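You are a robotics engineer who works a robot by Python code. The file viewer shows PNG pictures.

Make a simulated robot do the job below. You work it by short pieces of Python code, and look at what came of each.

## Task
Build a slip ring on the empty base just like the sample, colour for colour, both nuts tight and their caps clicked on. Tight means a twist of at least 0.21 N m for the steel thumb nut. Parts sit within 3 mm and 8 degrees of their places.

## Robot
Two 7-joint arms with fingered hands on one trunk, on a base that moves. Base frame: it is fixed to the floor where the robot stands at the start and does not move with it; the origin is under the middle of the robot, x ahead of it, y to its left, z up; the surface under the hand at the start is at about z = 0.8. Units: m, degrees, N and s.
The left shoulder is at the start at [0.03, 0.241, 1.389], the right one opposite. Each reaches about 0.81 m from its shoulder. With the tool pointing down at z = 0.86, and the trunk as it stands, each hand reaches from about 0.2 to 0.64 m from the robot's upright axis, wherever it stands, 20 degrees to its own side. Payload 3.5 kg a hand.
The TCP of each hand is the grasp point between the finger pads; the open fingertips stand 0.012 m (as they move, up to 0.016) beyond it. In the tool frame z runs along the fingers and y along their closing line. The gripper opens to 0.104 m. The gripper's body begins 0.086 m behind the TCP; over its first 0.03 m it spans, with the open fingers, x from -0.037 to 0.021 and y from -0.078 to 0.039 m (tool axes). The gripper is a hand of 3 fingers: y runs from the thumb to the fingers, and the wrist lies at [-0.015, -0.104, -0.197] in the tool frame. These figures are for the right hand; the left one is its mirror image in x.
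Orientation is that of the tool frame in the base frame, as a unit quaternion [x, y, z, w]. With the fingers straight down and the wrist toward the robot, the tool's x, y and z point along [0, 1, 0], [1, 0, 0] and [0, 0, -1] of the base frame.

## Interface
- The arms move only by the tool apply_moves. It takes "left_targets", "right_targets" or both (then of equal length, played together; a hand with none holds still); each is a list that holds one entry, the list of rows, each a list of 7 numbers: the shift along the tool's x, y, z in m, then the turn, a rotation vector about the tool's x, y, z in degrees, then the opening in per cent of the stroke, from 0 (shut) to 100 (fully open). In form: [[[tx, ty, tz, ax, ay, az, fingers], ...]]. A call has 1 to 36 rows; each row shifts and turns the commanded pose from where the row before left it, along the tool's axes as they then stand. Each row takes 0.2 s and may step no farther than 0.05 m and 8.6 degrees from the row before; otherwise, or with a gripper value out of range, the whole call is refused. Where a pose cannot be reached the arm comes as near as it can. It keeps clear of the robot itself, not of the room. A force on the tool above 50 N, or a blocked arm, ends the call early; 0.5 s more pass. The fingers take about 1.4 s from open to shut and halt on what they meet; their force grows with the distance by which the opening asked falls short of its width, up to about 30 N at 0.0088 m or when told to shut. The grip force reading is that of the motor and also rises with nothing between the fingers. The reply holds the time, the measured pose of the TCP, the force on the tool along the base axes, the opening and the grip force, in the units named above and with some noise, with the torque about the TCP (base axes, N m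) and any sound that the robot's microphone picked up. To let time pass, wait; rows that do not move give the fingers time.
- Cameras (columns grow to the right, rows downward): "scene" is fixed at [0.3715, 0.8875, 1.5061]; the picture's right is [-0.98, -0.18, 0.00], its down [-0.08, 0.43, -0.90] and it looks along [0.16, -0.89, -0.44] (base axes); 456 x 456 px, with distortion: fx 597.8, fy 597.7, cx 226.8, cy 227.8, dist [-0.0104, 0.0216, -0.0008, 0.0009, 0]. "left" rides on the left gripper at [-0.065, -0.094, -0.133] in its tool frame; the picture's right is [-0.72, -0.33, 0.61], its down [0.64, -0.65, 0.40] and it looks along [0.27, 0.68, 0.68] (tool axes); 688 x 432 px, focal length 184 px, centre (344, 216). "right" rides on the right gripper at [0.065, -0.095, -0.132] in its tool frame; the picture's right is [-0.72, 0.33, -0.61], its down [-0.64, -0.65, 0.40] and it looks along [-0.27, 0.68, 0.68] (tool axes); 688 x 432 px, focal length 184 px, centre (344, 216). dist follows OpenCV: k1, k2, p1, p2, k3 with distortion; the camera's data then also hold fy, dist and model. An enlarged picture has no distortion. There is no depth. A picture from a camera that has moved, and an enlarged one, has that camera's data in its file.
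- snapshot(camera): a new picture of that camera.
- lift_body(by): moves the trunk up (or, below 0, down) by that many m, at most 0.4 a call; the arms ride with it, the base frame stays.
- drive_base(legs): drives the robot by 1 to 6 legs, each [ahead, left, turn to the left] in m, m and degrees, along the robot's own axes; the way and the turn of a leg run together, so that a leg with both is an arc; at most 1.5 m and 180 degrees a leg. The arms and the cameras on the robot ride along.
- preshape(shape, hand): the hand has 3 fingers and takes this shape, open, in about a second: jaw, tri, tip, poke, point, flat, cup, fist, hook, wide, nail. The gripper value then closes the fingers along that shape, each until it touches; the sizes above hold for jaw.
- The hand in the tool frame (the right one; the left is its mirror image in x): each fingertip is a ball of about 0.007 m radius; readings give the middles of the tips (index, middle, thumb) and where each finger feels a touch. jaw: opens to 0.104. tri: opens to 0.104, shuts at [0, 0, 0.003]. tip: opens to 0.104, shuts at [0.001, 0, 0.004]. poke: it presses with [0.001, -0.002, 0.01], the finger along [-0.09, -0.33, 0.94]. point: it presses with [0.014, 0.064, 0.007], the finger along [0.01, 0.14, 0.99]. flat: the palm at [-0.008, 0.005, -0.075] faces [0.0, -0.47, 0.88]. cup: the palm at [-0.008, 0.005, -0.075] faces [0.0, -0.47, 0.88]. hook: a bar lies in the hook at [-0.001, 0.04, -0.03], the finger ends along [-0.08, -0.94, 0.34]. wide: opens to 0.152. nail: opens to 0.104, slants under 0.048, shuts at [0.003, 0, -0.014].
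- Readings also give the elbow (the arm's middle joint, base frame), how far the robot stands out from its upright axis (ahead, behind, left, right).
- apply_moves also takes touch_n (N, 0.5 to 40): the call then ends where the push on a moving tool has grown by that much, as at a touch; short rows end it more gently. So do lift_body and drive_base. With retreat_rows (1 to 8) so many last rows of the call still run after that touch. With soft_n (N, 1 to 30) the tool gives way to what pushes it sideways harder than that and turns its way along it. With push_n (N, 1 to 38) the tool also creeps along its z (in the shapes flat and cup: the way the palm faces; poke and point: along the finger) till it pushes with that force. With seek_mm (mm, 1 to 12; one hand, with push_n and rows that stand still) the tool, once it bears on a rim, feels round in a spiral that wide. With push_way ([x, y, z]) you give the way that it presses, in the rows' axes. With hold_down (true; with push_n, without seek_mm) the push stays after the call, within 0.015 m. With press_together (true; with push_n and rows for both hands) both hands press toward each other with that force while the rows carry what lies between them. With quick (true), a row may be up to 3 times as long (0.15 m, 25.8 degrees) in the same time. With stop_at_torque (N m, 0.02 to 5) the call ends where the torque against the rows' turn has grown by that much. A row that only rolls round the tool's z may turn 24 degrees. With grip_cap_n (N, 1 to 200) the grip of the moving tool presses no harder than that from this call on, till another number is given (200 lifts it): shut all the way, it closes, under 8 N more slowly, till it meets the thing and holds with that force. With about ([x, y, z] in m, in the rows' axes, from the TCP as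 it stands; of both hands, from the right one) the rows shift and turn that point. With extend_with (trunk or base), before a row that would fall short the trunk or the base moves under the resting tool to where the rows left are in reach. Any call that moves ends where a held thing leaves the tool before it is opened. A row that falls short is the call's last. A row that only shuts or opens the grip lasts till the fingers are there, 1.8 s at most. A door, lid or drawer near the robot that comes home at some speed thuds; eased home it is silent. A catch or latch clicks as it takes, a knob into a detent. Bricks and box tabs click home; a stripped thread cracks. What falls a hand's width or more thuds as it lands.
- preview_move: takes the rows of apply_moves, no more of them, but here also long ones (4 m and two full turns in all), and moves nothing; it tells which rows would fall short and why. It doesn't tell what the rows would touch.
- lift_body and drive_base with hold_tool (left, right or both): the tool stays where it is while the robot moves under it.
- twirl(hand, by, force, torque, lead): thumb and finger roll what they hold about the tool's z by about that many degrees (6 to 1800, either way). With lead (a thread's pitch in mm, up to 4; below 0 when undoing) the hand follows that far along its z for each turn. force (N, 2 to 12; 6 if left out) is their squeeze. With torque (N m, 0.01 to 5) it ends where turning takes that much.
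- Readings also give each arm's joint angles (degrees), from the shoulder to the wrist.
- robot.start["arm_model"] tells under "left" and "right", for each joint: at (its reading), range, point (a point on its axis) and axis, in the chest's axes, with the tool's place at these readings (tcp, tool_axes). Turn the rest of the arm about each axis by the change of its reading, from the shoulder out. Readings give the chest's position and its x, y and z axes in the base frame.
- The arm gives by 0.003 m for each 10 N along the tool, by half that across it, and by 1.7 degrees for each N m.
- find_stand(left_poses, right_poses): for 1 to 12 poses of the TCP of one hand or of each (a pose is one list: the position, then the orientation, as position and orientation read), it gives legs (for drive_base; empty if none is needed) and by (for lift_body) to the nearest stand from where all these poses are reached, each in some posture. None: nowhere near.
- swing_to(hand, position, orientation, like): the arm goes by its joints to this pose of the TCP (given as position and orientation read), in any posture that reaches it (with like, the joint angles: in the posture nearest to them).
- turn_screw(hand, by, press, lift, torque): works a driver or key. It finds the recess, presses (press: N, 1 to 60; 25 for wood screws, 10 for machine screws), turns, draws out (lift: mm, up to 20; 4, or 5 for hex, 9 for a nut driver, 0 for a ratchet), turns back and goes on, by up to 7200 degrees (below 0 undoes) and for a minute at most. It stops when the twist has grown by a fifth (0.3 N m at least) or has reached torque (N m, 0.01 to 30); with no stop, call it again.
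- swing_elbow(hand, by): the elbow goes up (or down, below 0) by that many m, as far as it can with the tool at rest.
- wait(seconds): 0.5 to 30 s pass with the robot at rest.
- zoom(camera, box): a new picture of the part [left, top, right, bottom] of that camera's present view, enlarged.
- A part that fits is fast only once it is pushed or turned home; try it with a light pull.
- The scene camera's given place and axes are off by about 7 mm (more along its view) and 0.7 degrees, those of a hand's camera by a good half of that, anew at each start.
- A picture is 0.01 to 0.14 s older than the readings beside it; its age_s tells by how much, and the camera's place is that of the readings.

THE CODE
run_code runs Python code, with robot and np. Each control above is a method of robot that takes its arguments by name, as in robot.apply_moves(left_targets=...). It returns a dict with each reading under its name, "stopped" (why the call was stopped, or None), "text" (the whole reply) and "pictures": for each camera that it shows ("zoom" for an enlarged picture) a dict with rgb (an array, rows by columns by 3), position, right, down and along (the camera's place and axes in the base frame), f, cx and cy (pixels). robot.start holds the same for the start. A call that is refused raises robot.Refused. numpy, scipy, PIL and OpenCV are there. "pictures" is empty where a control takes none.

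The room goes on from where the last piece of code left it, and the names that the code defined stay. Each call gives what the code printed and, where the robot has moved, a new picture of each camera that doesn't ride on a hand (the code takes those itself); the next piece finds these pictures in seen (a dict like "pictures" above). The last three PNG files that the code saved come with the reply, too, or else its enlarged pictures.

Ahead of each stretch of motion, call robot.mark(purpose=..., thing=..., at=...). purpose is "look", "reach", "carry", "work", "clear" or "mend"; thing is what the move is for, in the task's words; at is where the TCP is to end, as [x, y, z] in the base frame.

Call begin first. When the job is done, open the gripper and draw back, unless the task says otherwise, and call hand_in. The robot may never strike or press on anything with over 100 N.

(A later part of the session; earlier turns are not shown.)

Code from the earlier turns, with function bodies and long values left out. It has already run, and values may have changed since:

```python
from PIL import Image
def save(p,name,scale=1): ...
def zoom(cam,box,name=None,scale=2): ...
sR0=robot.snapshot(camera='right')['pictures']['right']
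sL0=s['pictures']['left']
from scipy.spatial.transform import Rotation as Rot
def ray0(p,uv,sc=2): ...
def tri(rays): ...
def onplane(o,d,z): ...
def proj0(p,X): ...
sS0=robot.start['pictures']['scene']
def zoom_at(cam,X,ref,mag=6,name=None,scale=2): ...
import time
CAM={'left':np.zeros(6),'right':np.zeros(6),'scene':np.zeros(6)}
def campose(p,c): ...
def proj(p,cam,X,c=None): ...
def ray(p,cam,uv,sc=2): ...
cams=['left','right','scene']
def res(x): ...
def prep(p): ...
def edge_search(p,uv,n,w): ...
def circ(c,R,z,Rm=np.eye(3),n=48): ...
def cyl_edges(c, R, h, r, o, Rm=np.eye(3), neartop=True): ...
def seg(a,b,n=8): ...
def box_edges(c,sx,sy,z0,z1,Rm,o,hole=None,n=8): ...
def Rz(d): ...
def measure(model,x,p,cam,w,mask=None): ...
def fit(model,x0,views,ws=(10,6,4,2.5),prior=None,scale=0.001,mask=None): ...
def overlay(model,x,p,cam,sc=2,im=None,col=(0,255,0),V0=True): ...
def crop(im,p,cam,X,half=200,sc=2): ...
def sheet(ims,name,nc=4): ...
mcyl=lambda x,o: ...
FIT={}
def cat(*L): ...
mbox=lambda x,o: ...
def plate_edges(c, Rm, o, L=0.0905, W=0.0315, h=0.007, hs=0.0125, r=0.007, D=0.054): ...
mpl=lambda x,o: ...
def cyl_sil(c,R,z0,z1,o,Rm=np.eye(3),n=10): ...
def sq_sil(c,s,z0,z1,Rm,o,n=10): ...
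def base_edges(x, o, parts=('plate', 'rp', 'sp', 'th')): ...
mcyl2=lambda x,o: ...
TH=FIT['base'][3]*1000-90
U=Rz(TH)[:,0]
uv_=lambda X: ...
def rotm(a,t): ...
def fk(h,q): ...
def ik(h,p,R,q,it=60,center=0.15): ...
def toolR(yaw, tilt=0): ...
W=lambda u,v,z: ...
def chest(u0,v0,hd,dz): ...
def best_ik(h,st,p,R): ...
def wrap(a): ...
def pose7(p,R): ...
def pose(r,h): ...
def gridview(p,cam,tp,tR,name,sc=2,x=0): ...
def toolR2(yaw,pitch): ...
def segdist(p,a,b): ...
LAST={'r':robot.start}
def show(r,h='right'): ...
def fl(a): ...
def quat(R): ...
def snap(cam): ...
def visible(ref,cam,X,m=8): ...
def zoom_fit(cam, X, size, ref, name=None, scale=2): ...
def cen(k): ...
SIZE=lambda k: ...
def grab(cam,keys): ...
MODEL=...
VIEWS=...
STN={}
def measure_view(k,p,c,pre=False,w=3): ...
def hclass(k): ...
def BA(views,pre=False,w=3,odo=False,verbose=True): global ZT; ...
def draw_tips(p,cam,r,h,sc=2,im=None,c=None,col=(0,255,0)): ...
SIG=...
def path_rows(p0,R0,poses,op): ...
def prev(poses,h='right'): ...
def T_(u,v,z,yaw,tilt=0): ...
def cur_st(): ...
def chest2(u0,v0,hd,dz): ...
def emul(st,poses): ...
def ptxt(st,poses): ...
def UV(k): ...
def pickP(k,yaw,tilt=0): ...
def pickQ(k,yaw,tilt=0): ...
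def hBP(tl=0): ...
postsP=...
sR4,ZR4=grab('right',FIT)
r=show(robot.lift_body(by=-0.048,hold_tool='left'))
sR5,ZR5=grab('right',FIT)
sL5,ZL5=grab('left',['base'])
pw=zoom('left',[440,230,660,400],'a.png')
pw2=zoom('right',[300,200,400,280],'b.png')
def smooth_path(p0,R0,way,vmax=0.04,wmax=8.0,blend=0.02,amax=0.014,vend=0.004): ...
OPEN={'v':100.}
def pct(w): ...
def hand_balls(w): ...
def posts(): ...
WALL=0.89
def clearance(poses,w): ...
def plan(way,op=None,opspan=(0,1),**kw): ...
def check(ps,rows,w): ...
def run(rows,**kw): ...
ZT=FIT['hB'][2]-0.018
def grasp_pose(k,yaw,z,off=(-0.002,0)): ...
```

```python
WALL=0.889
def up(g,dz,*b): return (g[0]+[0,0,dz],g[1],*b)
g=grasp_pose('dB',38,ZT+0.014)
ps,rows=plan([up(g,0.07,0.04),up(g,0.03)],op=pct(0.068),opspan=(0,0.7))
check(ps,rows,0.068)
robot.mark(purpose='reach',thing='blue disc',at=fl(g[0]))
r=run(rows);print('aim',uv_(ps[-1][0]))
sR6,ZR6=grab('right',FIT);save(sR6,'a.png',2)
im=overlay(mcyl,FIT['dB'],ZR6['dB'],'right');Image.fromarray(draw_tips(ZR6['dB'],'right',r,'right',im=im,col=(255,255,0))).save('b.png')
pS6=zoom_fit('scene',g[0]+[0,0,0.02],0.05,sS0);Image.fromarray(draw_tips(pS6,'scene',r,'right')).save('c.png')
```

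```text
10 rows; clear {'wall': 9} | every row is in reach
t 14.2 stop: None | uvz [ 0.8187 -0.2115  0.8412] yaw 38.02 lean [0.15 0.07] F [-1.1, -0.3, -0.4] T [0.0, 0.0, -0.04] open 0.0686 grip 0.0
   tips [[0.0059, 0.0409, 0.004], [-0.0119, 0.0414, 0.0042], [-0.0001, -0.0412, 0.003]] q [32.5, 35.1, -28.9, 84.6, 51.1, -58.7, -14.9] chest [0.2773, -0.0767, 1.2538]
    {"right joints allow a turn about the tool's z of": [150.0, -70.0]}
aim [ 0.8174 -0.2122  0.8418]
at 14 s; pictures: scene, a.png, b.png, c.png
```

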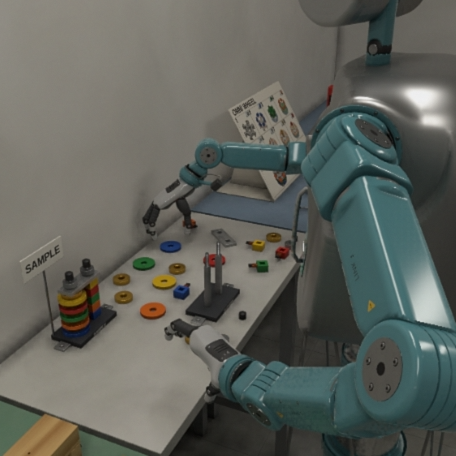

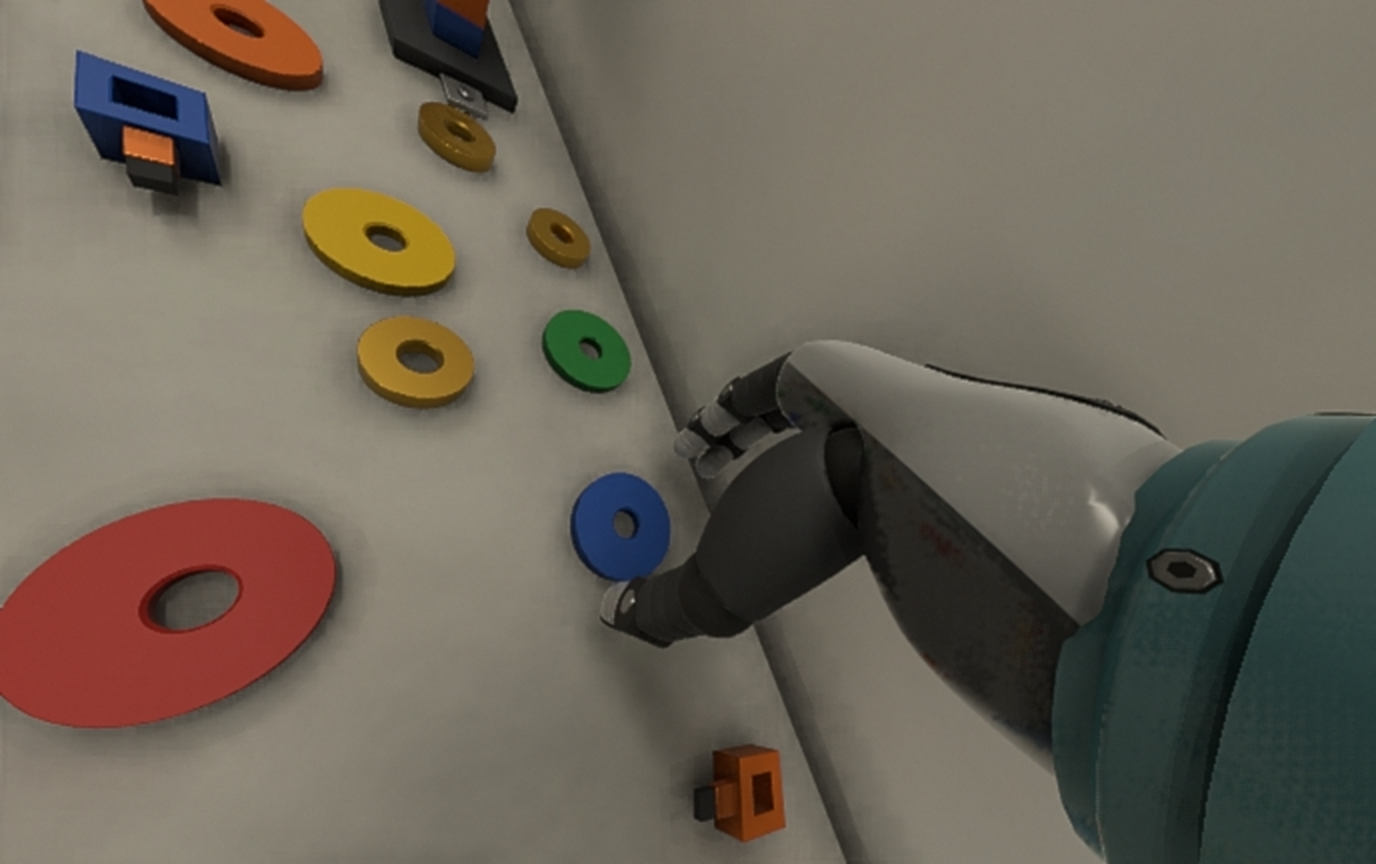

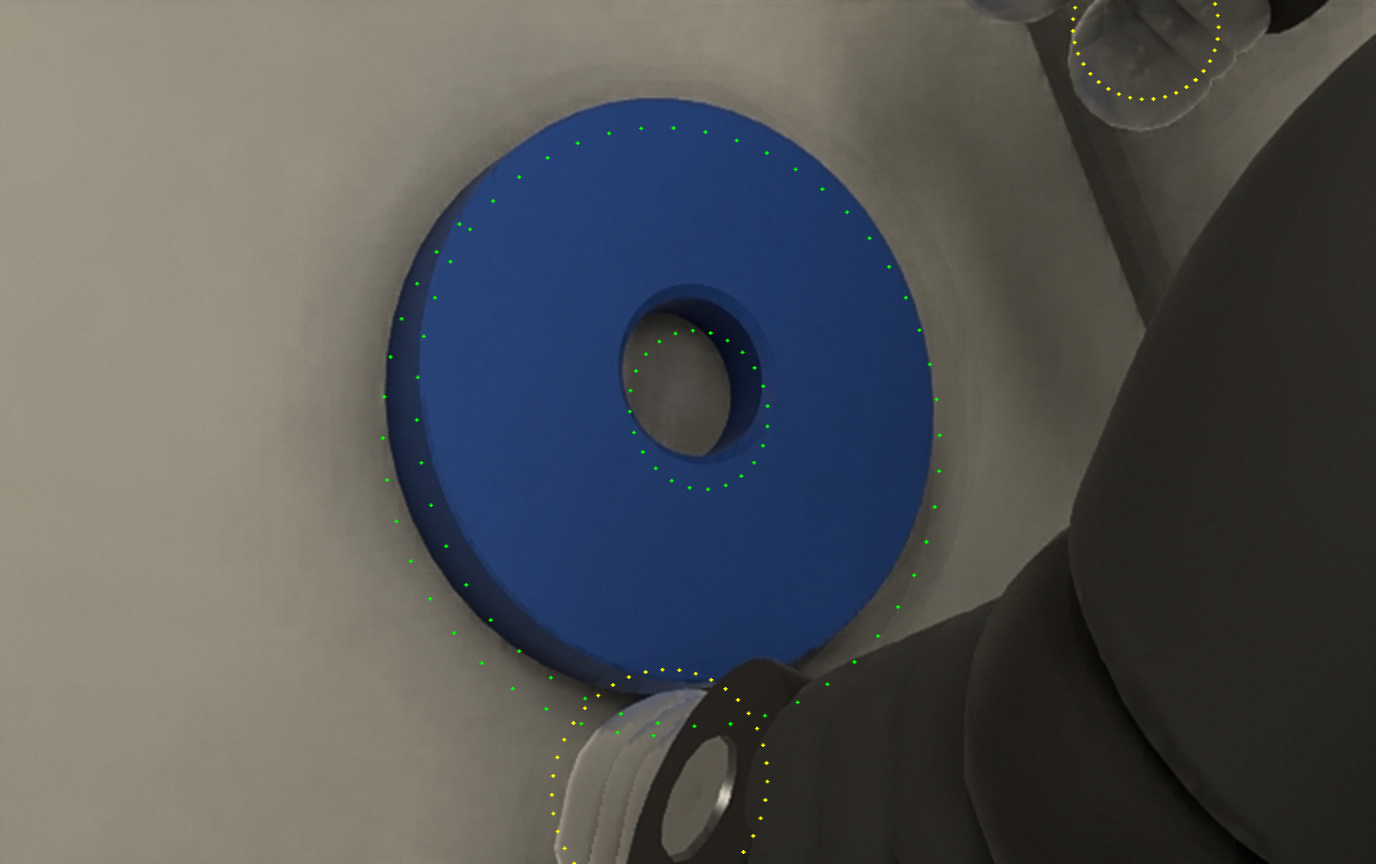

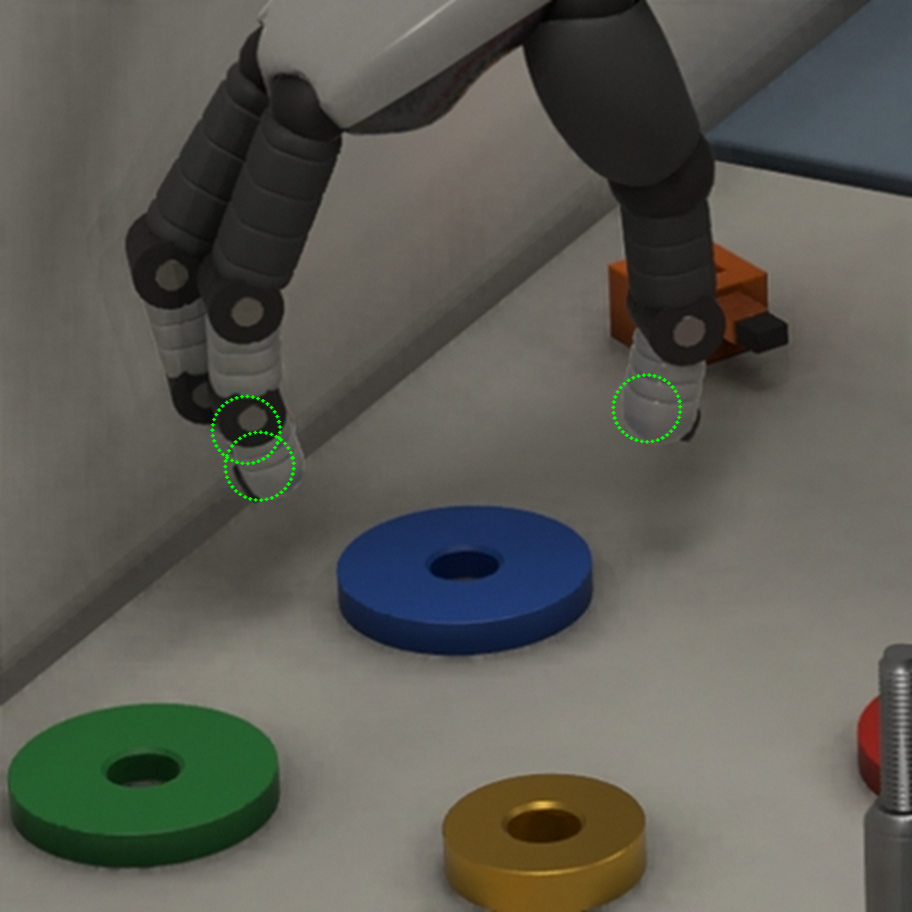

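```python
TIPS=[]
def add_tip(p,cam,r,h,j,uv,sig=0.0006):
    tp,tR=pose(r,h);X=tp+tR@np.array(r[h+'_fingertips'][j]);d=np.linalg.norm(X-p['position'])
    TIPS.append((p,cam,X,(np.array(uv)+.5)/2-.5,sig*p['f']/d))
r6=LAST['r']
add_tip(ZR6['dB'],'right',r6,'right',1,(1141,60));add_tip(pS6,'scene',r6,'right',2,(657,409),0.001);add_tip(pS6,'scene',r6,'right',0,(269,466),0.001)
import inspect
def BA(views,pre=False,w=3,verbose=True,extra=None):
    Ms=[(v,measure_view(*v[:3],pre=pre,w=w)) for v in views];Ms=[(v,m) for v,m in Ms if m is not None and m[2].sum()>15]
    keys=sorted({v[0] for v,m in Ms});stn=sorted({v[3] for v,m in Ms if v[2]!='scene'});cls=sorted({hclass(k) for k in keys})
    idx={};x0=[]
    def add(n,v): idx[n]=np.arange(len(x0),len(x0)+len(v));x0.extend(v)
    for c in cams:add(c,CAM[c])
    for s_ in stn:add('s'+s_,STN.get(s_,np.zeros(6)))
    for c in cls:add('z'+c,[np.mean([FIT[k][2] for k in keys if hclass(k)==c])])
    for k in keys:add(k,[FIT[k][0],FIT[k][1],FIT[k][3]])
    x=np.array(x0);rot=lambda k:k[0]=='h' or k in('plate','base');blocks=[]
    for (k,p,c,s_),(q,n,ok) in Ms:
        P,_,_=MODEL[k](FIT[k],campose(p,CAM[c])[0]);L=P[ok]-FIT[k][:3]
        ii=np.r_[idx[k],idx['z'+hclass(k)],idx[c],idx['s'+s_] if c!='scene' else []].astype(int)
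        def f(a,k=k,p=p,c=c,L=L,q=q[ok],n=n[ok]):
            P=(L@Rz((a[2]-FIT[k][3])*1000).T if rot(k) else L)+[a[0],a[1],a[3]]
            return ((proj(p,c,P,a[4:10]+(a[10:16] if c!='scene' else 0))-q)*n).sum(1)/0.6
        blocks.append((ii,f,1/max(1,ok.sum()/20)))
    for p,c,X,uv,sg in TIPS: blocks.append((idx[c],lambda a,p=p,c=c,X=X,uv=uv,sg=sg:(proj(p,c,X,a)-uv)/sg,None))
    for c in cams: blocks.append((idx[c],lambda a,c=c:a/SIG[c],None))
    for s_ in stn: blocks.append((idx['s'+s_],lambda a:a/np.array([.0004]*3+[np.radians(.08)]*3),None))
    for k in keys: blocks.append((idx[k][2:],lambda a,k=k:(a-FIT[k][3])/0.01,None))
    if extra is not None: blocks.append((idx['zh'],lambda a:(a-0.0178-extra[0])/extra[1],None))
    for it in range(14):
        H=np.zeros((len(x),len(x)));gv=np.zeros(len(x));cost=0
        for ii,f,wt in blocks:
            a=x[ii];e=f(a);J=np.stack([(f(a+1e-6*np.eye(len(a))[j])-e)/1e-6 for j in range(len(a))],1)
            sc=max(1,30*0.5**it);w_=np.ones(len(e)) if wt is None else wt/(1+(e/sc)**2)
            H[np.ix_(ii,ii)]+=J.T@(J*w_[:,None]);gv[ii]+=J.T@(w_*e);cost+=(w_*e*e).sum()
        x=x-np.linalg.solve(H,gv)
    sd=np.sqrt(np.diag(np.linalg.inv(H)))
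    for c in cams:
        CAM[c]=x[idx[c]]
        if verbose:print(c,(CAM[c][:3]*1000).round(2),np.degrees(CAM[c][3:]).round(3),'sd',(sd[idx[c]][:3]*1000).round(2),np.degrees(sd[idx[c]][3:]).round(3))
    for s_ in stn:
        STN[s_]=x[idx['s'+s_]]
        if verbose>1:print(' ',s_,(STN[s_][:3]*1000).round(2),np.degrees(STN[s_][3:]).round(3))
    b0=FIT['base'][:3].copy()
    for k in keys:
        a=x[idx[k]];FIT[k]=FIT[k].copy();FIT[k][:2]=a[:2];FIT[k][2]=x[idx['z'+hclass(k)]][0]
        if rot(k):FIT[k][3]=a[2]
    for k in FIT:
        if k not in keys: FIT[k]=FIT[k].copy();FIT[k][:3]+=FIT['base'][:3]-b0
    print('cost',round(cost),len(Ms),'base',uv_(FIT['base'][:3]),round(FIT['base'][3]*1000,2),sd[idx['base']]*1000,{c:round(float(x[idx['z'+c]][0]),4) for c in cls})
    print('tips',[((proj(p,c,X)-uv)/sg).round(1).tolist() for p,c,X,uv,sg in TIPS])
for k,p in ZR6.items():
    if k in('dB','dR','dG','hO','rB','rC','rD','dY','hB','dO'):VIEWS.append((k,p,'right','R6'))
VIEWS=[v for v in VIEWS if not(v[2]=='left' and v[3] in('L2','L3') and v[0]!='base')]
t=time.time();BA(VIEWS,pre=(25,12,6,3),verbose=2);print(time.time()-t)
```

```text
left [2.52 2.31 4.69] [ 0.251 -0.041 -0.135] sd [0.83 0.5  0.62] [0.06  0.06  0.057]
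right [ 6.07 -3.04 10.53] [ 0.055 -0.305 -0.381] sd [0.39 0.48 0.67] [0.051 0.045 0.054]
scene [ 2.49 -2.3   3.6 ] [-0.016  0.301  0.255] sd [1.45 0.57 0.78] [0.014 0.058 0.03 ]
  L0 [0.36 0.35 0.11] [0.005 0.041 0.039]
  L1 [-0.09  0.26  0.16] [-0.122 -0.055  0.04 ]
  L2 [-0.04 -0.39 -0.13] [ 0.083  0.023 -0.066]
  L3 [ 0.17 -0.19 -0.35] [ 0.068  0.101 -0.   ]
  L5 [-0.37 -0.    0.23] [-0.023 -0.112 -0.019]
  R0 [-0.51  0.33  1.45] [-0.01   0.041 -0.004]
  R2 [-0.99  0.06 -0.1 ] [-0.012 -0.092 -0.029]
  R3 [ 0.02 -0.76 -0.12] [ 0.097 -0.085  0.011]
  R4 [-0.41 -0.09  0.66] [ 0.012 -0.008 -0.036]
  R5 [ 0.29  0.02 -0.7 ] [ 0.002 -0.042  0.065]
  R6 [ 1.16  0.41 -1.13] [-0.086  0.105 -0.017]
cost 728 109 base [ 0.6083 -0.0234  0.8124] 75.47 [0.4448 0.5384 0.0967] {'base': 0.8124, 'cap': 0.8143, 'd': 0.8087, 'h': 0.8191, 'nut': 0.8148, 'plate': 0.8089, 'r': 0.8106}
tips [[1.8, 0.0], [-0.8, 0.9], [-0.4, 1.0]]
24.088876962661743
at 14 s; pictures: none, as the robot has not moved
```

```python
ZT=FIT['hB'][2]-0.0178
def locate(k,p,cam='right',ws=(25,12,6,3),zs=0.0005,yaw=False,mask=None):
    x0=FIT[k]
    def m(x,o):
        y=x0.copy();y[:3]+=x[:3]
        if yaw:y[3]+=x[3]
        return MODEL[k](y,o)
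    x,q=fit(m,np.zeros(4),[(p,cam)],ws=ws,prior=lambda x:x/[0.01,0.01,zs/3,0.01],mask=mask)
    y=x0.copy();y[:3]+=x[:3]
    if yaw:y[3]+=x[3]
    print(k,'moved by',(uv_(x[:3])*1000).round(2),'yaw',round(x[3]*1000,2),q);return y
y=locate('dB',ZR6['dB'])
print(ZR6['dB']['position'],sR6['position'],pose(r6,'right')[0]+pose(r6,'right')[1]@(pose(robot.start,'right')[1].T@(sR0['position']-pose(robot.start,'right')[0])))
def down_rows(pc,R,z_hi,z_lo,step=0.0012):
    p0,R0=pose(LAST['r'],'right');a=np.r_[pc[:2],z_hi]
    ps=smooth_path(p0,R0,[(np.r_[pc[:2],(p0[2]+z_hi)/2],R,0.008),(a,R)],vmax=0.012,amax=0.006,vend=0.002)
    n=int(np.ceil((z_hi-z_lo)/step));ps+=[(np.r_[pc[:2],z],R) for z in np.linspace(z_hi,z_lo,n+1)[1:]]
    return ps,path_rows(p0,R0,ps,OPEN['v'])
Rg=toolR2(TH+38,0.9);pc=y[:3]-Rg@np.array([-0.002,0,0])
ps,rows=down_rows(pc,Rg,ZT+0.0135,ZT+0.008);check(ps,rows,0.068)
r=run(rows,touch_n=2.5);print('aim',uv_(pc));print(r['text'][:600])
p=zoom_fit('scene',y[:3],0.05,sS0);Image.fromarray(draw_tips(p,'scene',r,'right')).save('a.png')
ref=snap('right');p=zoom_fit('right',y[:3],0.055,ref);Image.fromarray(draw_tips(p,'right',r,'right',im=overlay(mcyl,FIT['dB'],p,'right'))).save('b.png')
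```

```text
dB moved by [-0.38  1.46 -1.08] yaw 0.0 (93, 0.18)
[ 0.6233 -0.3915  0.9726] [ 0.6233 -0.3915  0.9726] [ 0.6249 -0.3915  0.9741]
9 rows; clear {'wall': 8} | every row is in reach
t 17.1 stop: stopped in row 9 (right hand): the force on the tool changed by as much as was asked; the commanded pose now lies on the row's line, as far along as the tool got | uvz [ 0.816  -0.2071  0.8113] yaw 38.02 lean [0.54 0.18] F [0.6, 0.6, -0.6] T [-0.02, 0.06, -0.02] open 0.0686 grip 0.0
   tips [[0.0059, 0.0409, 0.004], [-0.0119, 0.0414, 0.0042], [-0.0001, -0.0412, 0.003]] q [30.7, 33.3, -29.8, 81.3, 50.0, -54.3, -16.7] chest [0.2772, -0.0767, 1.2538]
    {'right_touch': [None, None, [0.0041, -0.0469, 0.0114]], "right joints allow a turn about the tool's z of": [150.0, -60.0], 'stopped in row 9 (right hand)': "the force on the tool changed by as much as was asked; the commanded pose now lies on the row's line, as far along as the tool got"}
aim [ 0.8161 -0.2063  0.8076]
time_s: 17.1
left_position: [0.5573, 0.1279, 0.8794]
left_orientation: [0.853, 0.394, 0.142, 0.31]
left_contact_force: [-0.1, 0.0, -0.5]
left_ft_torque: [-0.04, 0.01, -0.01]
left_opening: 0.1039
left_gripper_force: 0.1
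left_shape: jaw
left_fingertips: [[-0.0057, 0.0586, 0.0034], [0.0105, 0.0592, 0.0042], [-0.0003, -0.059, 0.0022]]
left_joint angles: [-52.5, 60.1, -6.3, 125.1, 52.7, 24.1, -21.5]
left_elbow: [0.2654, 0.4335, 1.1442]
right_position: [0.7363, -0.4082, 0.8113]
right_orientation: [0.55, 0.835, 0.003, 0.004]
right_contact_force: [0.6, 0.6, -0.6]
right_ft_torque: [-0.02, 0.06, -0.02]
at 17 s; pictures: scene, a.png, b.png
```

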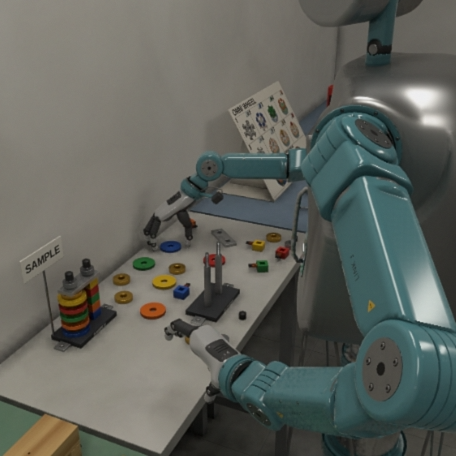

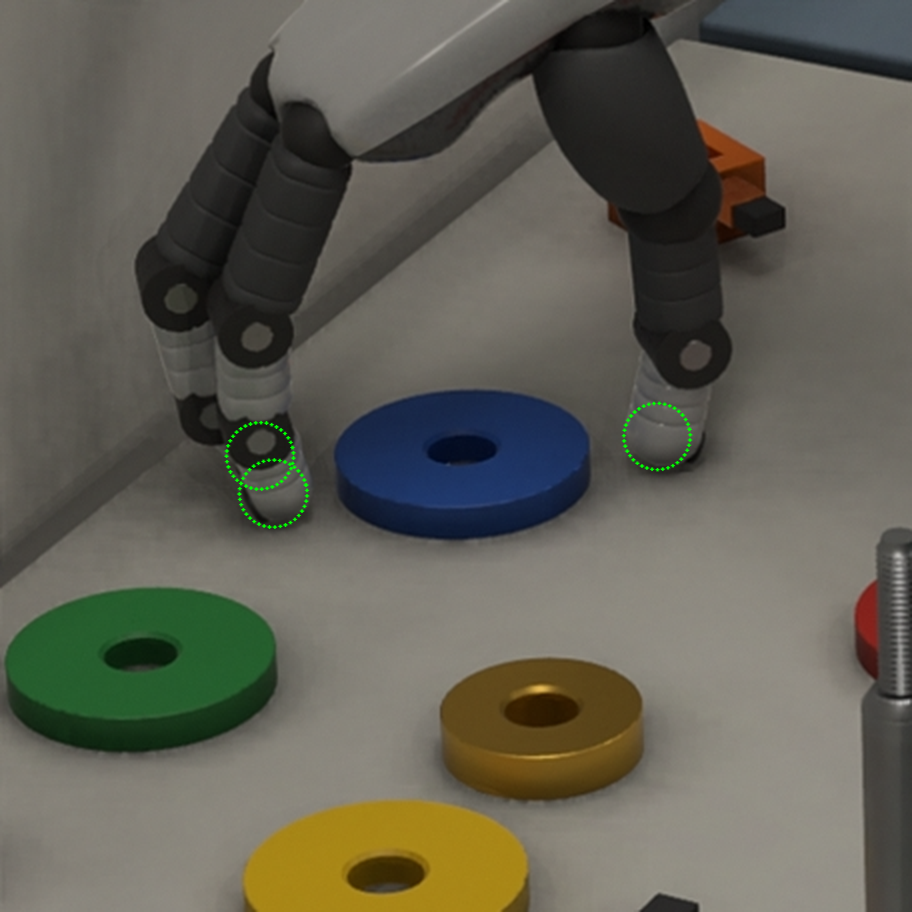

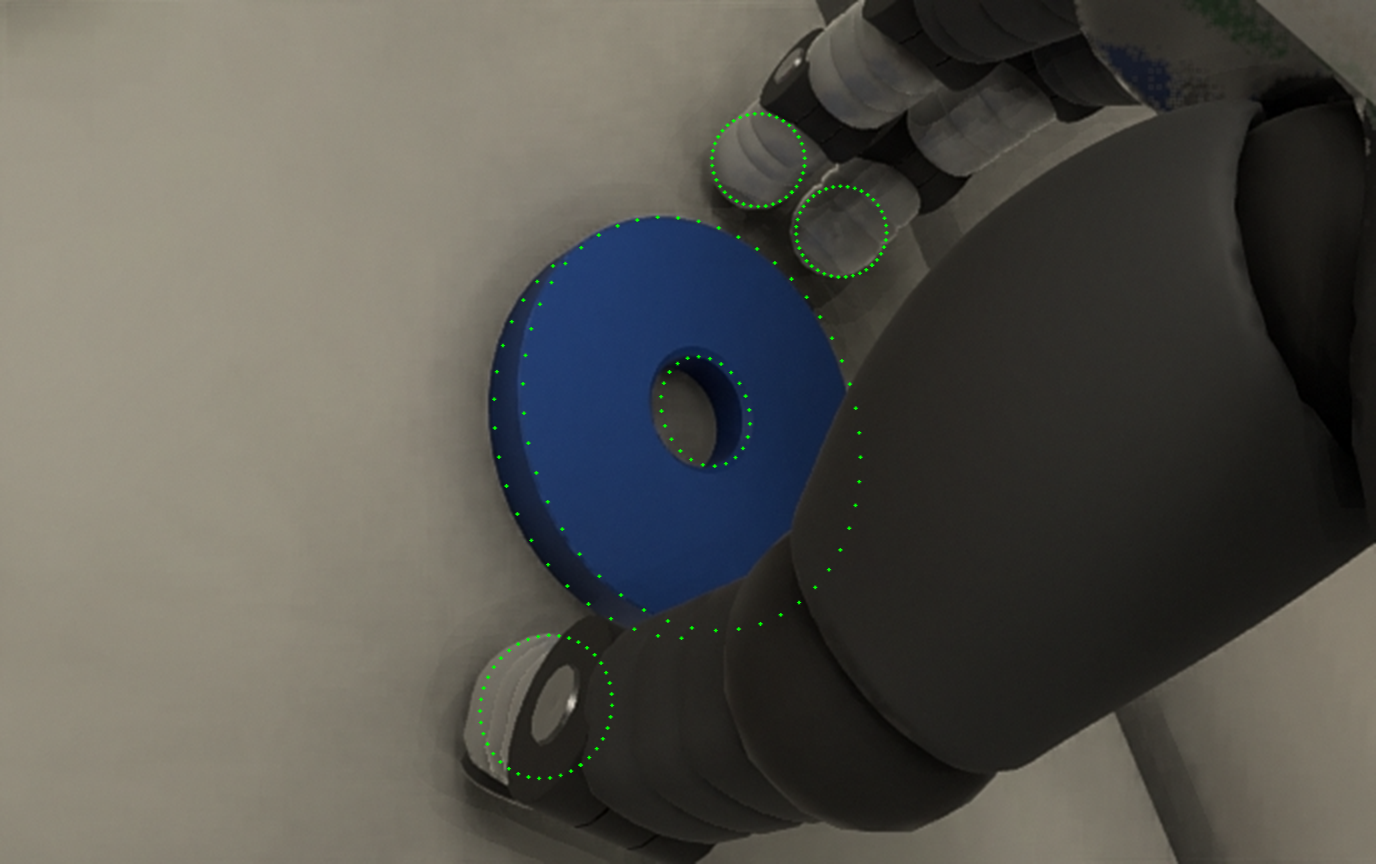

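```python
r=run([[0,0,0,0,0,0,0]],grip_cap_n=10,push_n=3)
rs_=robot.snapshot(camera='right');print(rs_['right_position'],r['right_position'],rs_['right_orientation'],r['right_orientation'])
for rr,pp in((rs_,rs_['pictures']['right']),(robot.start,sR0),(r6,sR6)):
    tp,tR=pose(rr,'right');print(tR.T@(pp['position']-tp),tR.T@pp['along'])
ref=rs_['pictures']['right']
p=zoom_fit('scene',y[:3],0.05,sS0);Image.fromarray(draw_tips(p,'scene',r,'right')).save('a.png')
p=zoom_fit('right',y[:3],0.055,ref);Image.fromarray(draw_tips(p,'right',r,'right',im=overlay(mcyl,FIT['dB'],p,'right'))).save('b.png')
```

```text
t 18.3 stop: None | uvz [ 0.8163 -0.2075  0.8114] yaw 38.02 lean [0.4  0.11] F [0.1, 0.1, 3.5] T [0.0, 0.06, 0.02] open 0.0487 grip 0.4
   tips [[0.0048, 0.0294, 0.0039], [-0.0119, 0.0284, 0.0039], [-0.0009, -0.0369, 0.0029]] q [30.8, 33.3, -29.8, 81.2, 50.0, -54.3, -16.7] chest [0.2769, -0.0765, 1.2539]
    {'right_touch': [[0.0049, 0.0231, 0.0044], [-0.0091, 0.0238, 0.0085], [0.0017, -0.0369, 0.0087]], "right joints allow a turn about the tool's z of": [150.0, -60.0]}
Traceback (most recent call last):
  File "code36", line 3, in <module>
    rs_=robot.snapshot(camera='right');print(rs_['right_position'],r['right_position'],rs_['right_orientation'],r['right_orientation'])
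                                             ~~~^^^^^^^^^^^^^^^^^^
KeyError: 'right_position'
at 18 s; pictures: scene
```

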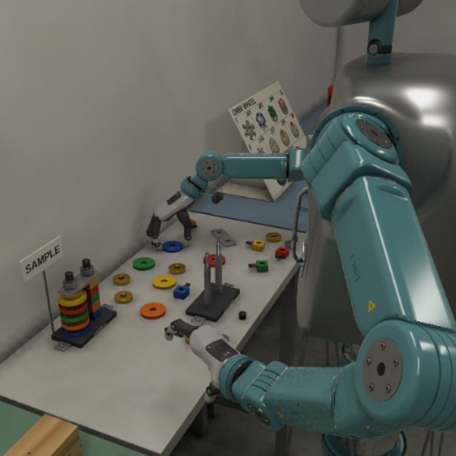

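```python
print(r['text'][300:1400]);print(rs_.keys(),rs_['text'])
ref=snap('right')
for rr,pp in((r,ref),(robot.start,sR0),(r6,sR6)):
    tp,tR=pose(rr,'right');print(tR.T@(pp['position']-tp),tR.T@pp['along'])
p=zoom_fit('scene',y[:3],0.05,sS0);Image.fromarray(draw_tips(p,'scene',r,'right')).save('a.png')
p=zoom_fit('right',y[:3],0.055,ref);Image.fromarray(draw_tips(p,'right',r,'right',im=overlay(mcyl,FIT['dB'],p,'right'))).save('b.png')
```

```text
[-0.0003, -0.059, 0.0022]]
left_joint angles: [-52.5, 60.1, -6.3, 125.1, 52.7, 24.1, -21.5]
left_elbow: [0.2654, 0.4335, 1.1442]
right_position: [0.7365, -0.4086, 0.8114]
right_orientation: [0.55, 0.835, 0.002, 0.003]
right_contact_force: [0.1, 0.1, 3.5]
right_ft_torque: [0.0, 0.06, 0.02]
right_opening: 0.0487
right_gripper_force: 0.4
right_shape: jaw
right_fingertips: [[0.0048, 0.0294, 0.0039], [-0.0119, 0.0284, 0.0039], [-0.0009, -0.0369, 0.0029]]
right_touch: [[0.0049, 0.0231, 0.0044], [-0.0091, 0.0238, 0.0085], [0.0017, -0.0369, 0.0087]]
right_joint angles: [30.8, 33.3, -29.8, 81.2, 50.0, -54.3, -16.7]
right_elbow: [0.3652, -0.4909, 1.023]
right joints allow a turn about the tool's z of: [150.0, -60.0]
trunk travel left (down, up): [-0.348, 0.407]
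robot x, y, heading: [0.2439, -0.075, -9.2]
stands out: [0.602, 0.24, 0.578, 0.468]
chest position: [0.2769, -0.0765, 1.2539]
chest axes: [[0.9827, -0.1609, -0.0922], [0.1615, 0.9869, -0.0001], [0.091, -0.0148, 0.9957]]
dict_keys(['stopped', 'text', 'taken', 'pictures']) taken
[ 0.0657 -0.0975 -0.1325] [-0.2696  0.6844  0.6775]
[ 0.0643 -0.0948 -0.1332] [-0.2689  0.6833  0.6788]
[ 0.065  -0.0963 -0.1317] [-0.2663  0.6834  0.6796]
at 18 s; pictures: a.png, b.png
```

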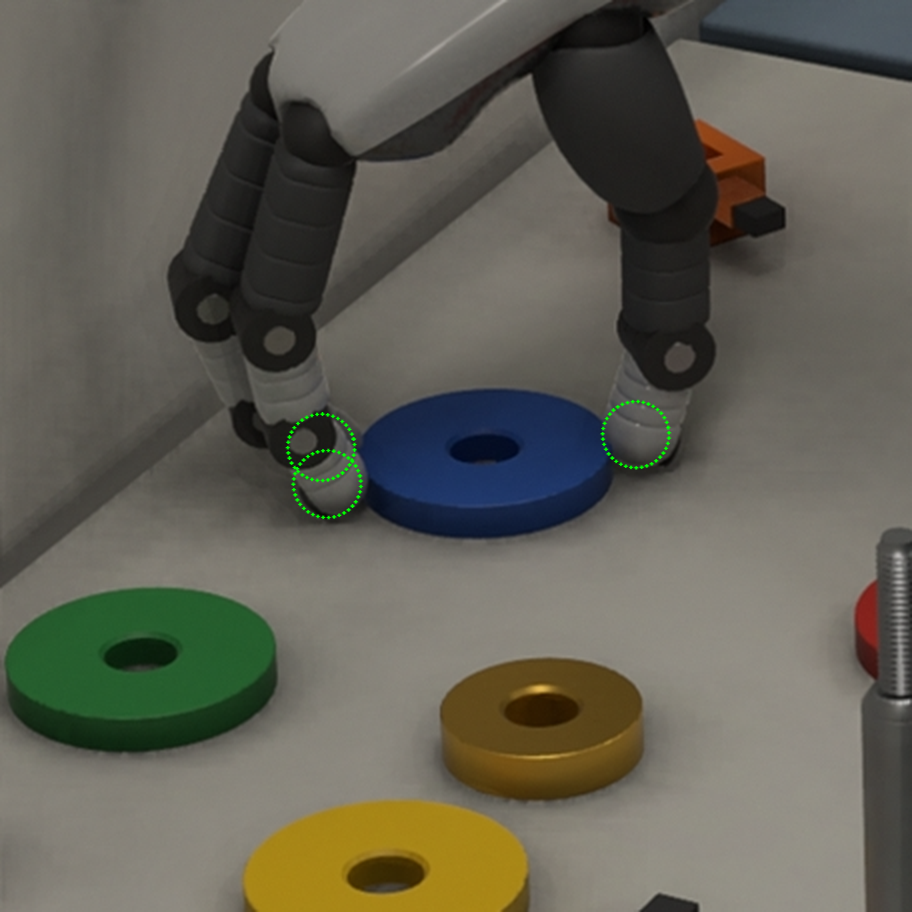

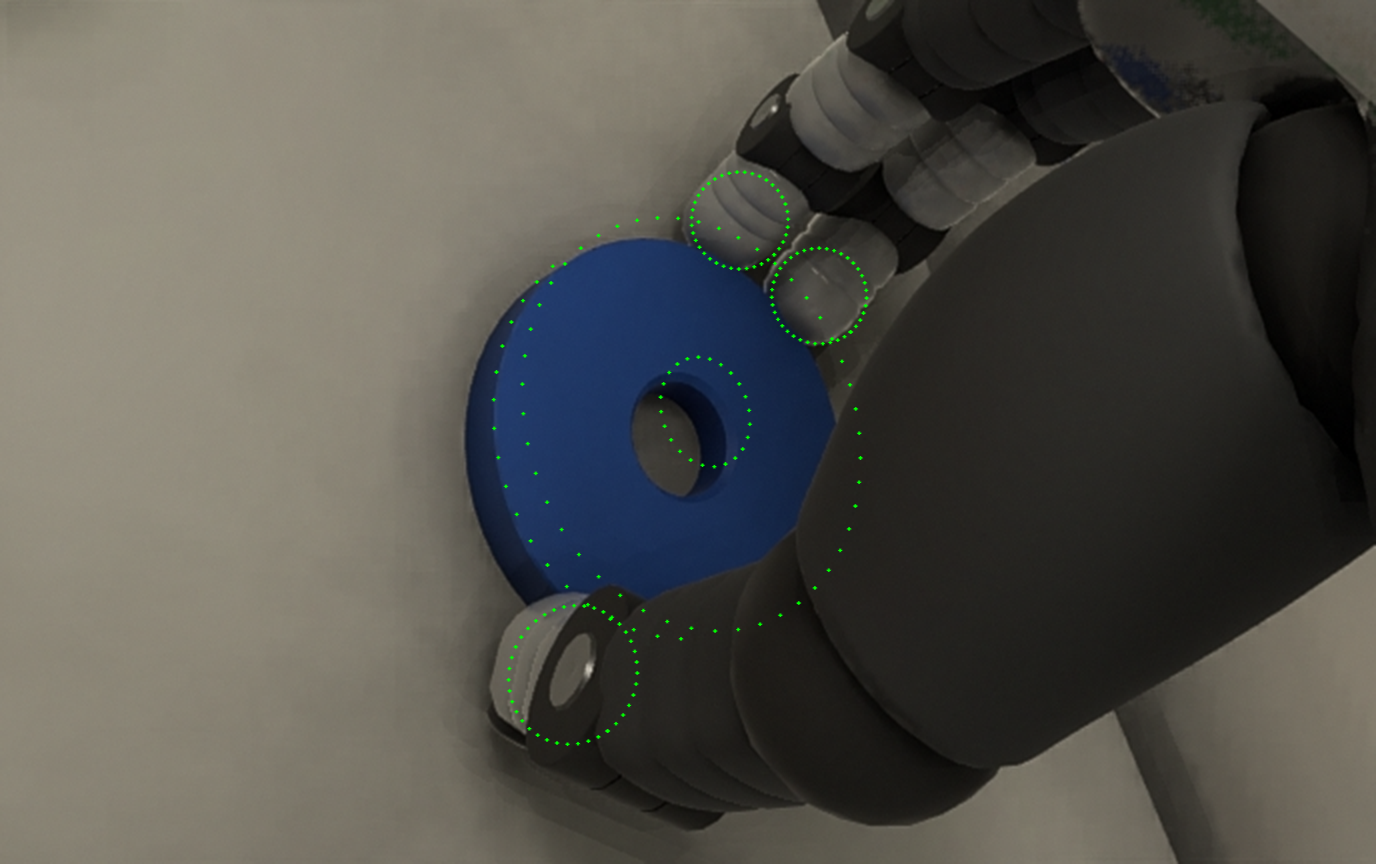

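```python
r=run([[0,0,0,0,0,0,0],[0,0,-0.0005,0,0,0,0],[0,0,-0.0005,0,0,0,0]],grip_cap_n=10)
```

```text
t 19.1 stop: None | uvz [ 0.8151 -0.2065  0.8121] yaw 38.02 lean [0.54 0.18] F [0.5, -0.8, 3.0] T [-0.02, 0.1, -0.02] open 0.0436 grip 9.9
   tips [[0.0061, 0.0255, 0.0039], [-0.0108, 0.0272, 0.0041], [0.0002, -0.0345, 0.0026]] q [30.8, 33.3, -29.8, 81.1, 50.0, -54.3, -16.8] chest [0.2771, -0.0766, 1.2538]
    {'right_touch': [[0.0052, 0.0234, 0.005], [-0.0116, 0.022, 0.0039], [-0.0003, -0.0308, 0.0052]], "right joints allow a turn about the tool's z of": [150.0, -60.0]}
at 19 s; pictures: scene
```

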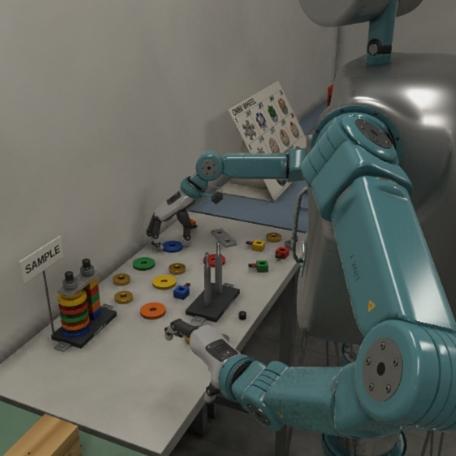

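```python
ref=snap('right')
p=zoom_fit('scene',y[:3],0.05,sS0);Image.fromarray(draw_tips(p,'scene',r,'right')).save('a.png')
p=zoom_fit('right',y[:3],0.045,ref);Image.fromarray(draw_tips(p,'right',r,'right')).save('b.png')
pl=zoom_fit('left',y[:3],0.045,snap('left'),'c.png')
```

```text
at 19 s; pictures: a.png, b.png, c.png
```

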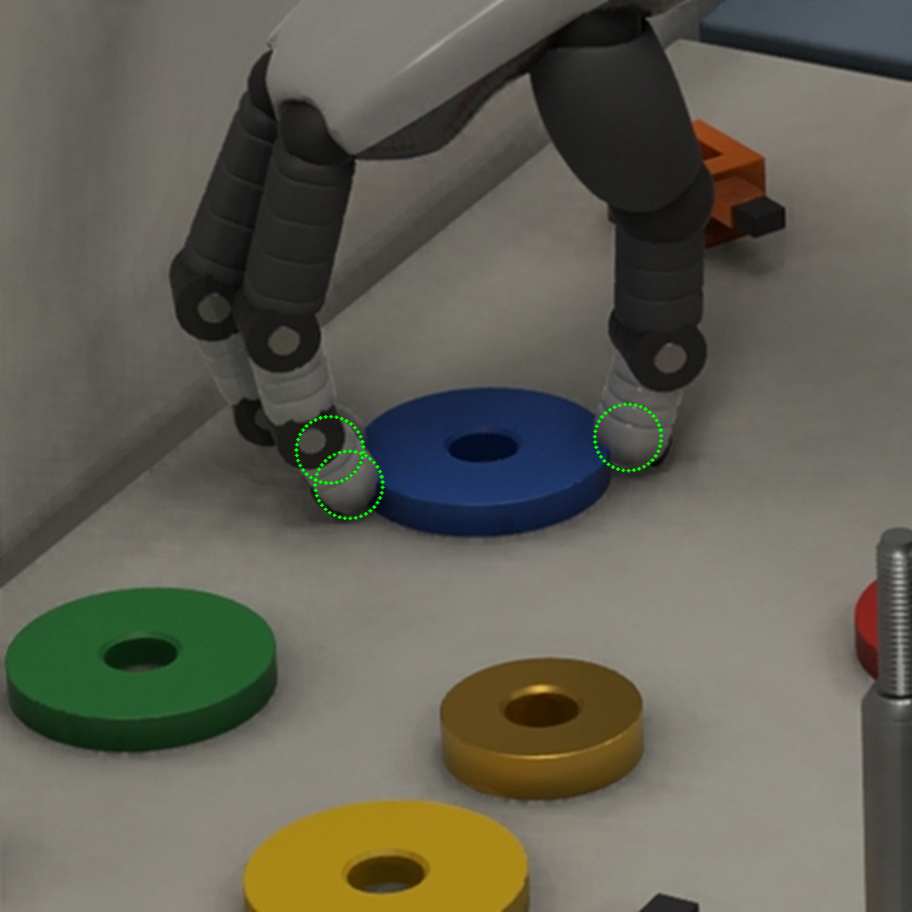

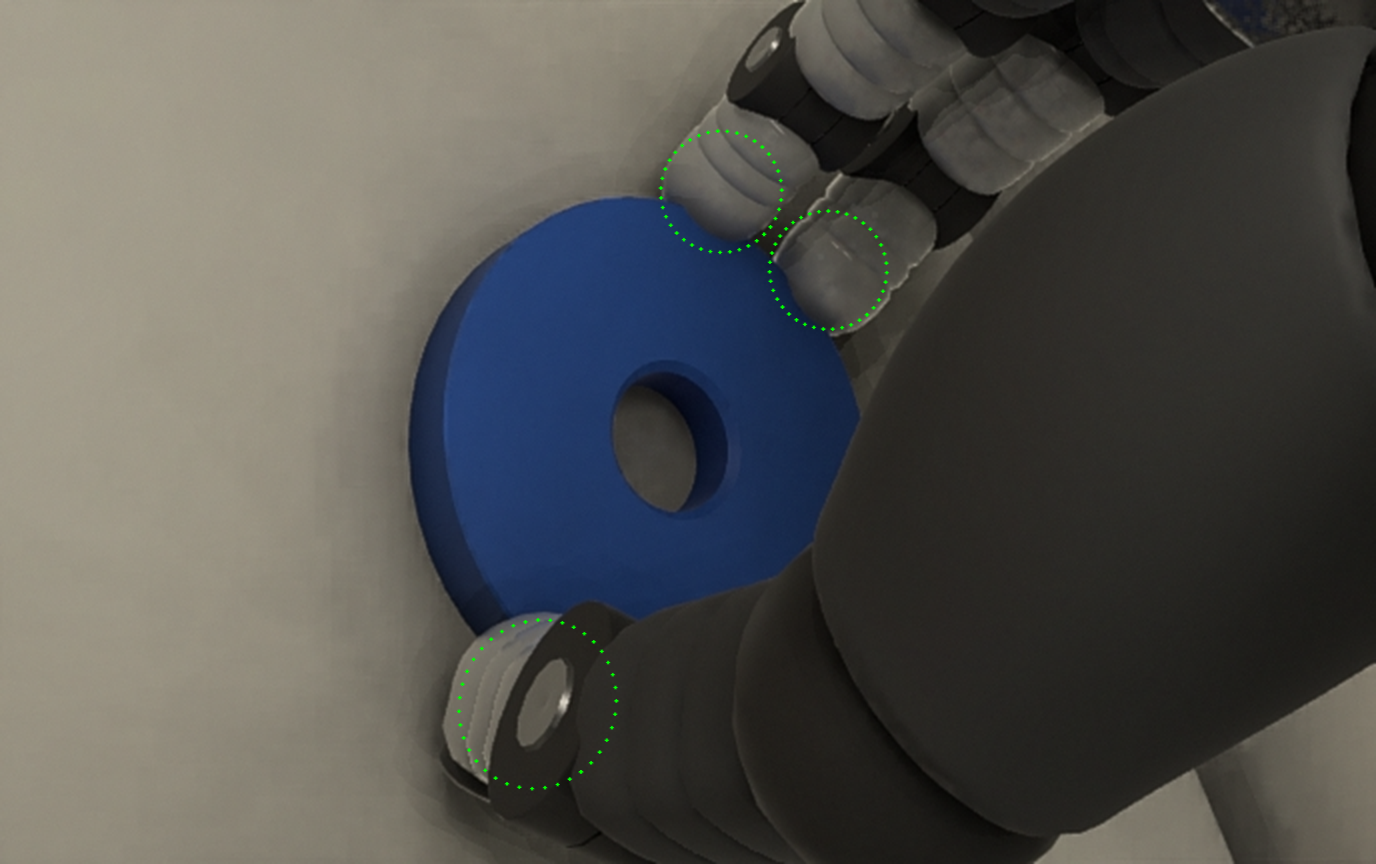

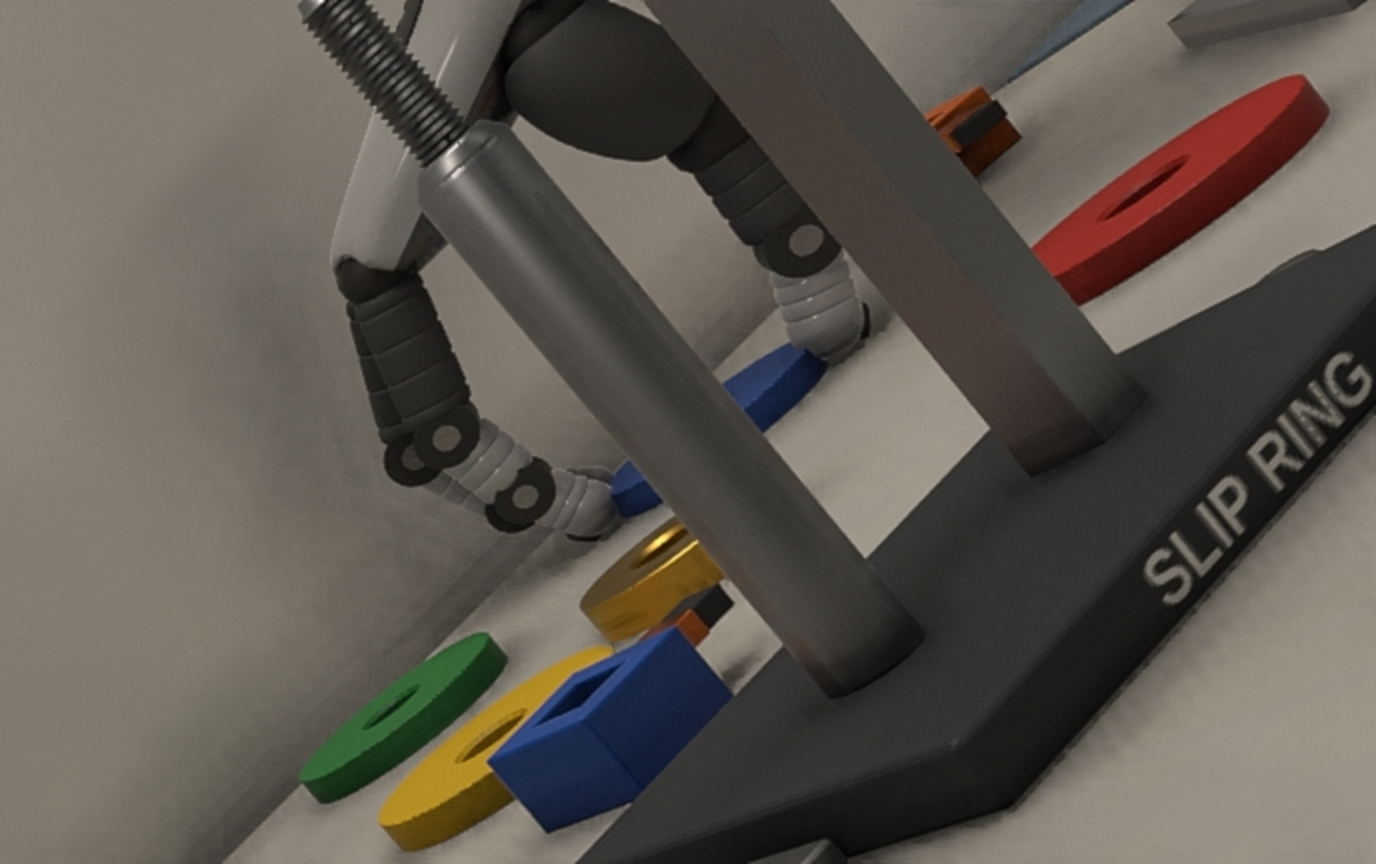

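```python
robot.mark(purpose='carry',thing='blue disc',at=fl(posts()[0]+[0,0,0.075]))
p0,R0=pose(LAST['r'],'right')
ps,rows=plan([(p0+[0,0,0.03],R0)],vmax=0.012,amax=0.005,vend=0.001)
r=run(rows)
# pictures tied to the tool: the nominal mount is fixed, readings are noisy
MO=[]
for rr,pp in((robot.start,sR0),(r6,sR6),(r,snap('right'))):
    tp,tR=pose(rr,'right');MO.append(tR.T@np.stack([pp['right'],pp['down'],pp['along']],1))
tp,tR=pose(robot.start,'left');M_=tR.T@np.stack([sL0['right'],sL0['down'],sL0['along']],1);MO.append(np.diag([-1,1,1])@M_@np.diag([-1,1,1]))
RCN=Rot.from_matrix(np.array(MO)).mean().as_matrix();print(RCN,[np.degrees(Rot.from_matrix(m@RCN.T).as_rotvec()).round(2) for m in MO])
TCN=np.array([0.065,-0.095,-0.132])
def in_tool(p):
    q=dict(p);q.update(position=TCN,right=RCN[:,0],down=RCN[:,1],along=RCN[:,2]);return q
def tool_of(p):
    R=campose(p,np.zeros(6))[1]@RCN.T;return np.array(p['position'])-R@TCN,R
ref=snap('right');tp,tR=tool_of(ref)
pH=zoom_fit('right',tp+tR@np.array([-0.002,-0.003,0.005]),0.04,ref)
FL=np.diag([1.,-1,-1])
def held_cyl(R_,h,rh,neartop=True):
    def m(x,o):
        Rm=Rot.from_rotvec([x[3],x[4],0]).as_matrix()@FL;return cyl_edges(x[:3]-Rm[:,2]*h,R_,h,rh,o,Rm,neartop)
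    return m
mh=held_cyl(0.0269,0.0076,0.0074)
xh,q=fit(mh,[-0.002,-0.004,0.0045,0,0],[(in_tool(pH),'right')],ws=(20,12,6,3),prior=lambda x:np.array([x[3]/0.05,x[4]/0.05,(x[2]-0.0045)/0.001]));print(xh,np.degrees(xh[3:]),q)
Image.fromarray(overlay(mh,xh,in_tool(pH),'right')).save('a.png')
zoom_fit('scene',tp,0.05,sS0,'b.png')
```

```text
t 20.4 stop: None | uvz [ 0.8139 -0.2068  0.8407] yaw 38.02 lean [0.54 0.18] F [0.2, -0.3, 0.0] T [-0.02, -0.01, -0.03] open 0.0432 grip 10.3
   tips [[0.0061, 0.0255, 0.0039], [-0.0105, 0.0272, 0.0038], [0.0002, -0.0345, 0.0026]] q [31.5, 35.1, -28.9, 86.2, 50.0, -58.3, -13.7] chest [0.2772, -0.0768, 1.2538]
    {'right_touch': [[0.0047, 0.0218, 0.004], [-0.0114, 0.021, 0.0043], [-0.0003, -0.0303, 0.0047]], "right joints allow a turn about the tool's z of": [160.0, -70.0]}
[[-0.7193 -0.6408 -0.2682]
 [ 0.3266 -0.6527  0.6836]
 [-0.6131  0.4041  0.6788]] [array([-0.04,  0.09,  0.15]), array([ 0.05,  0.07, -0.09]), array([ 0.11, -0.02, -0.02]), array([-0.12, -0.14, -0.04])]
[-0.0044  0.0031  0.0172 -0.2396 -0.1541] [-13.7305  -8.8298] (43, 0.77)
at 20 s; pictures: scene, a.png, b.png
```

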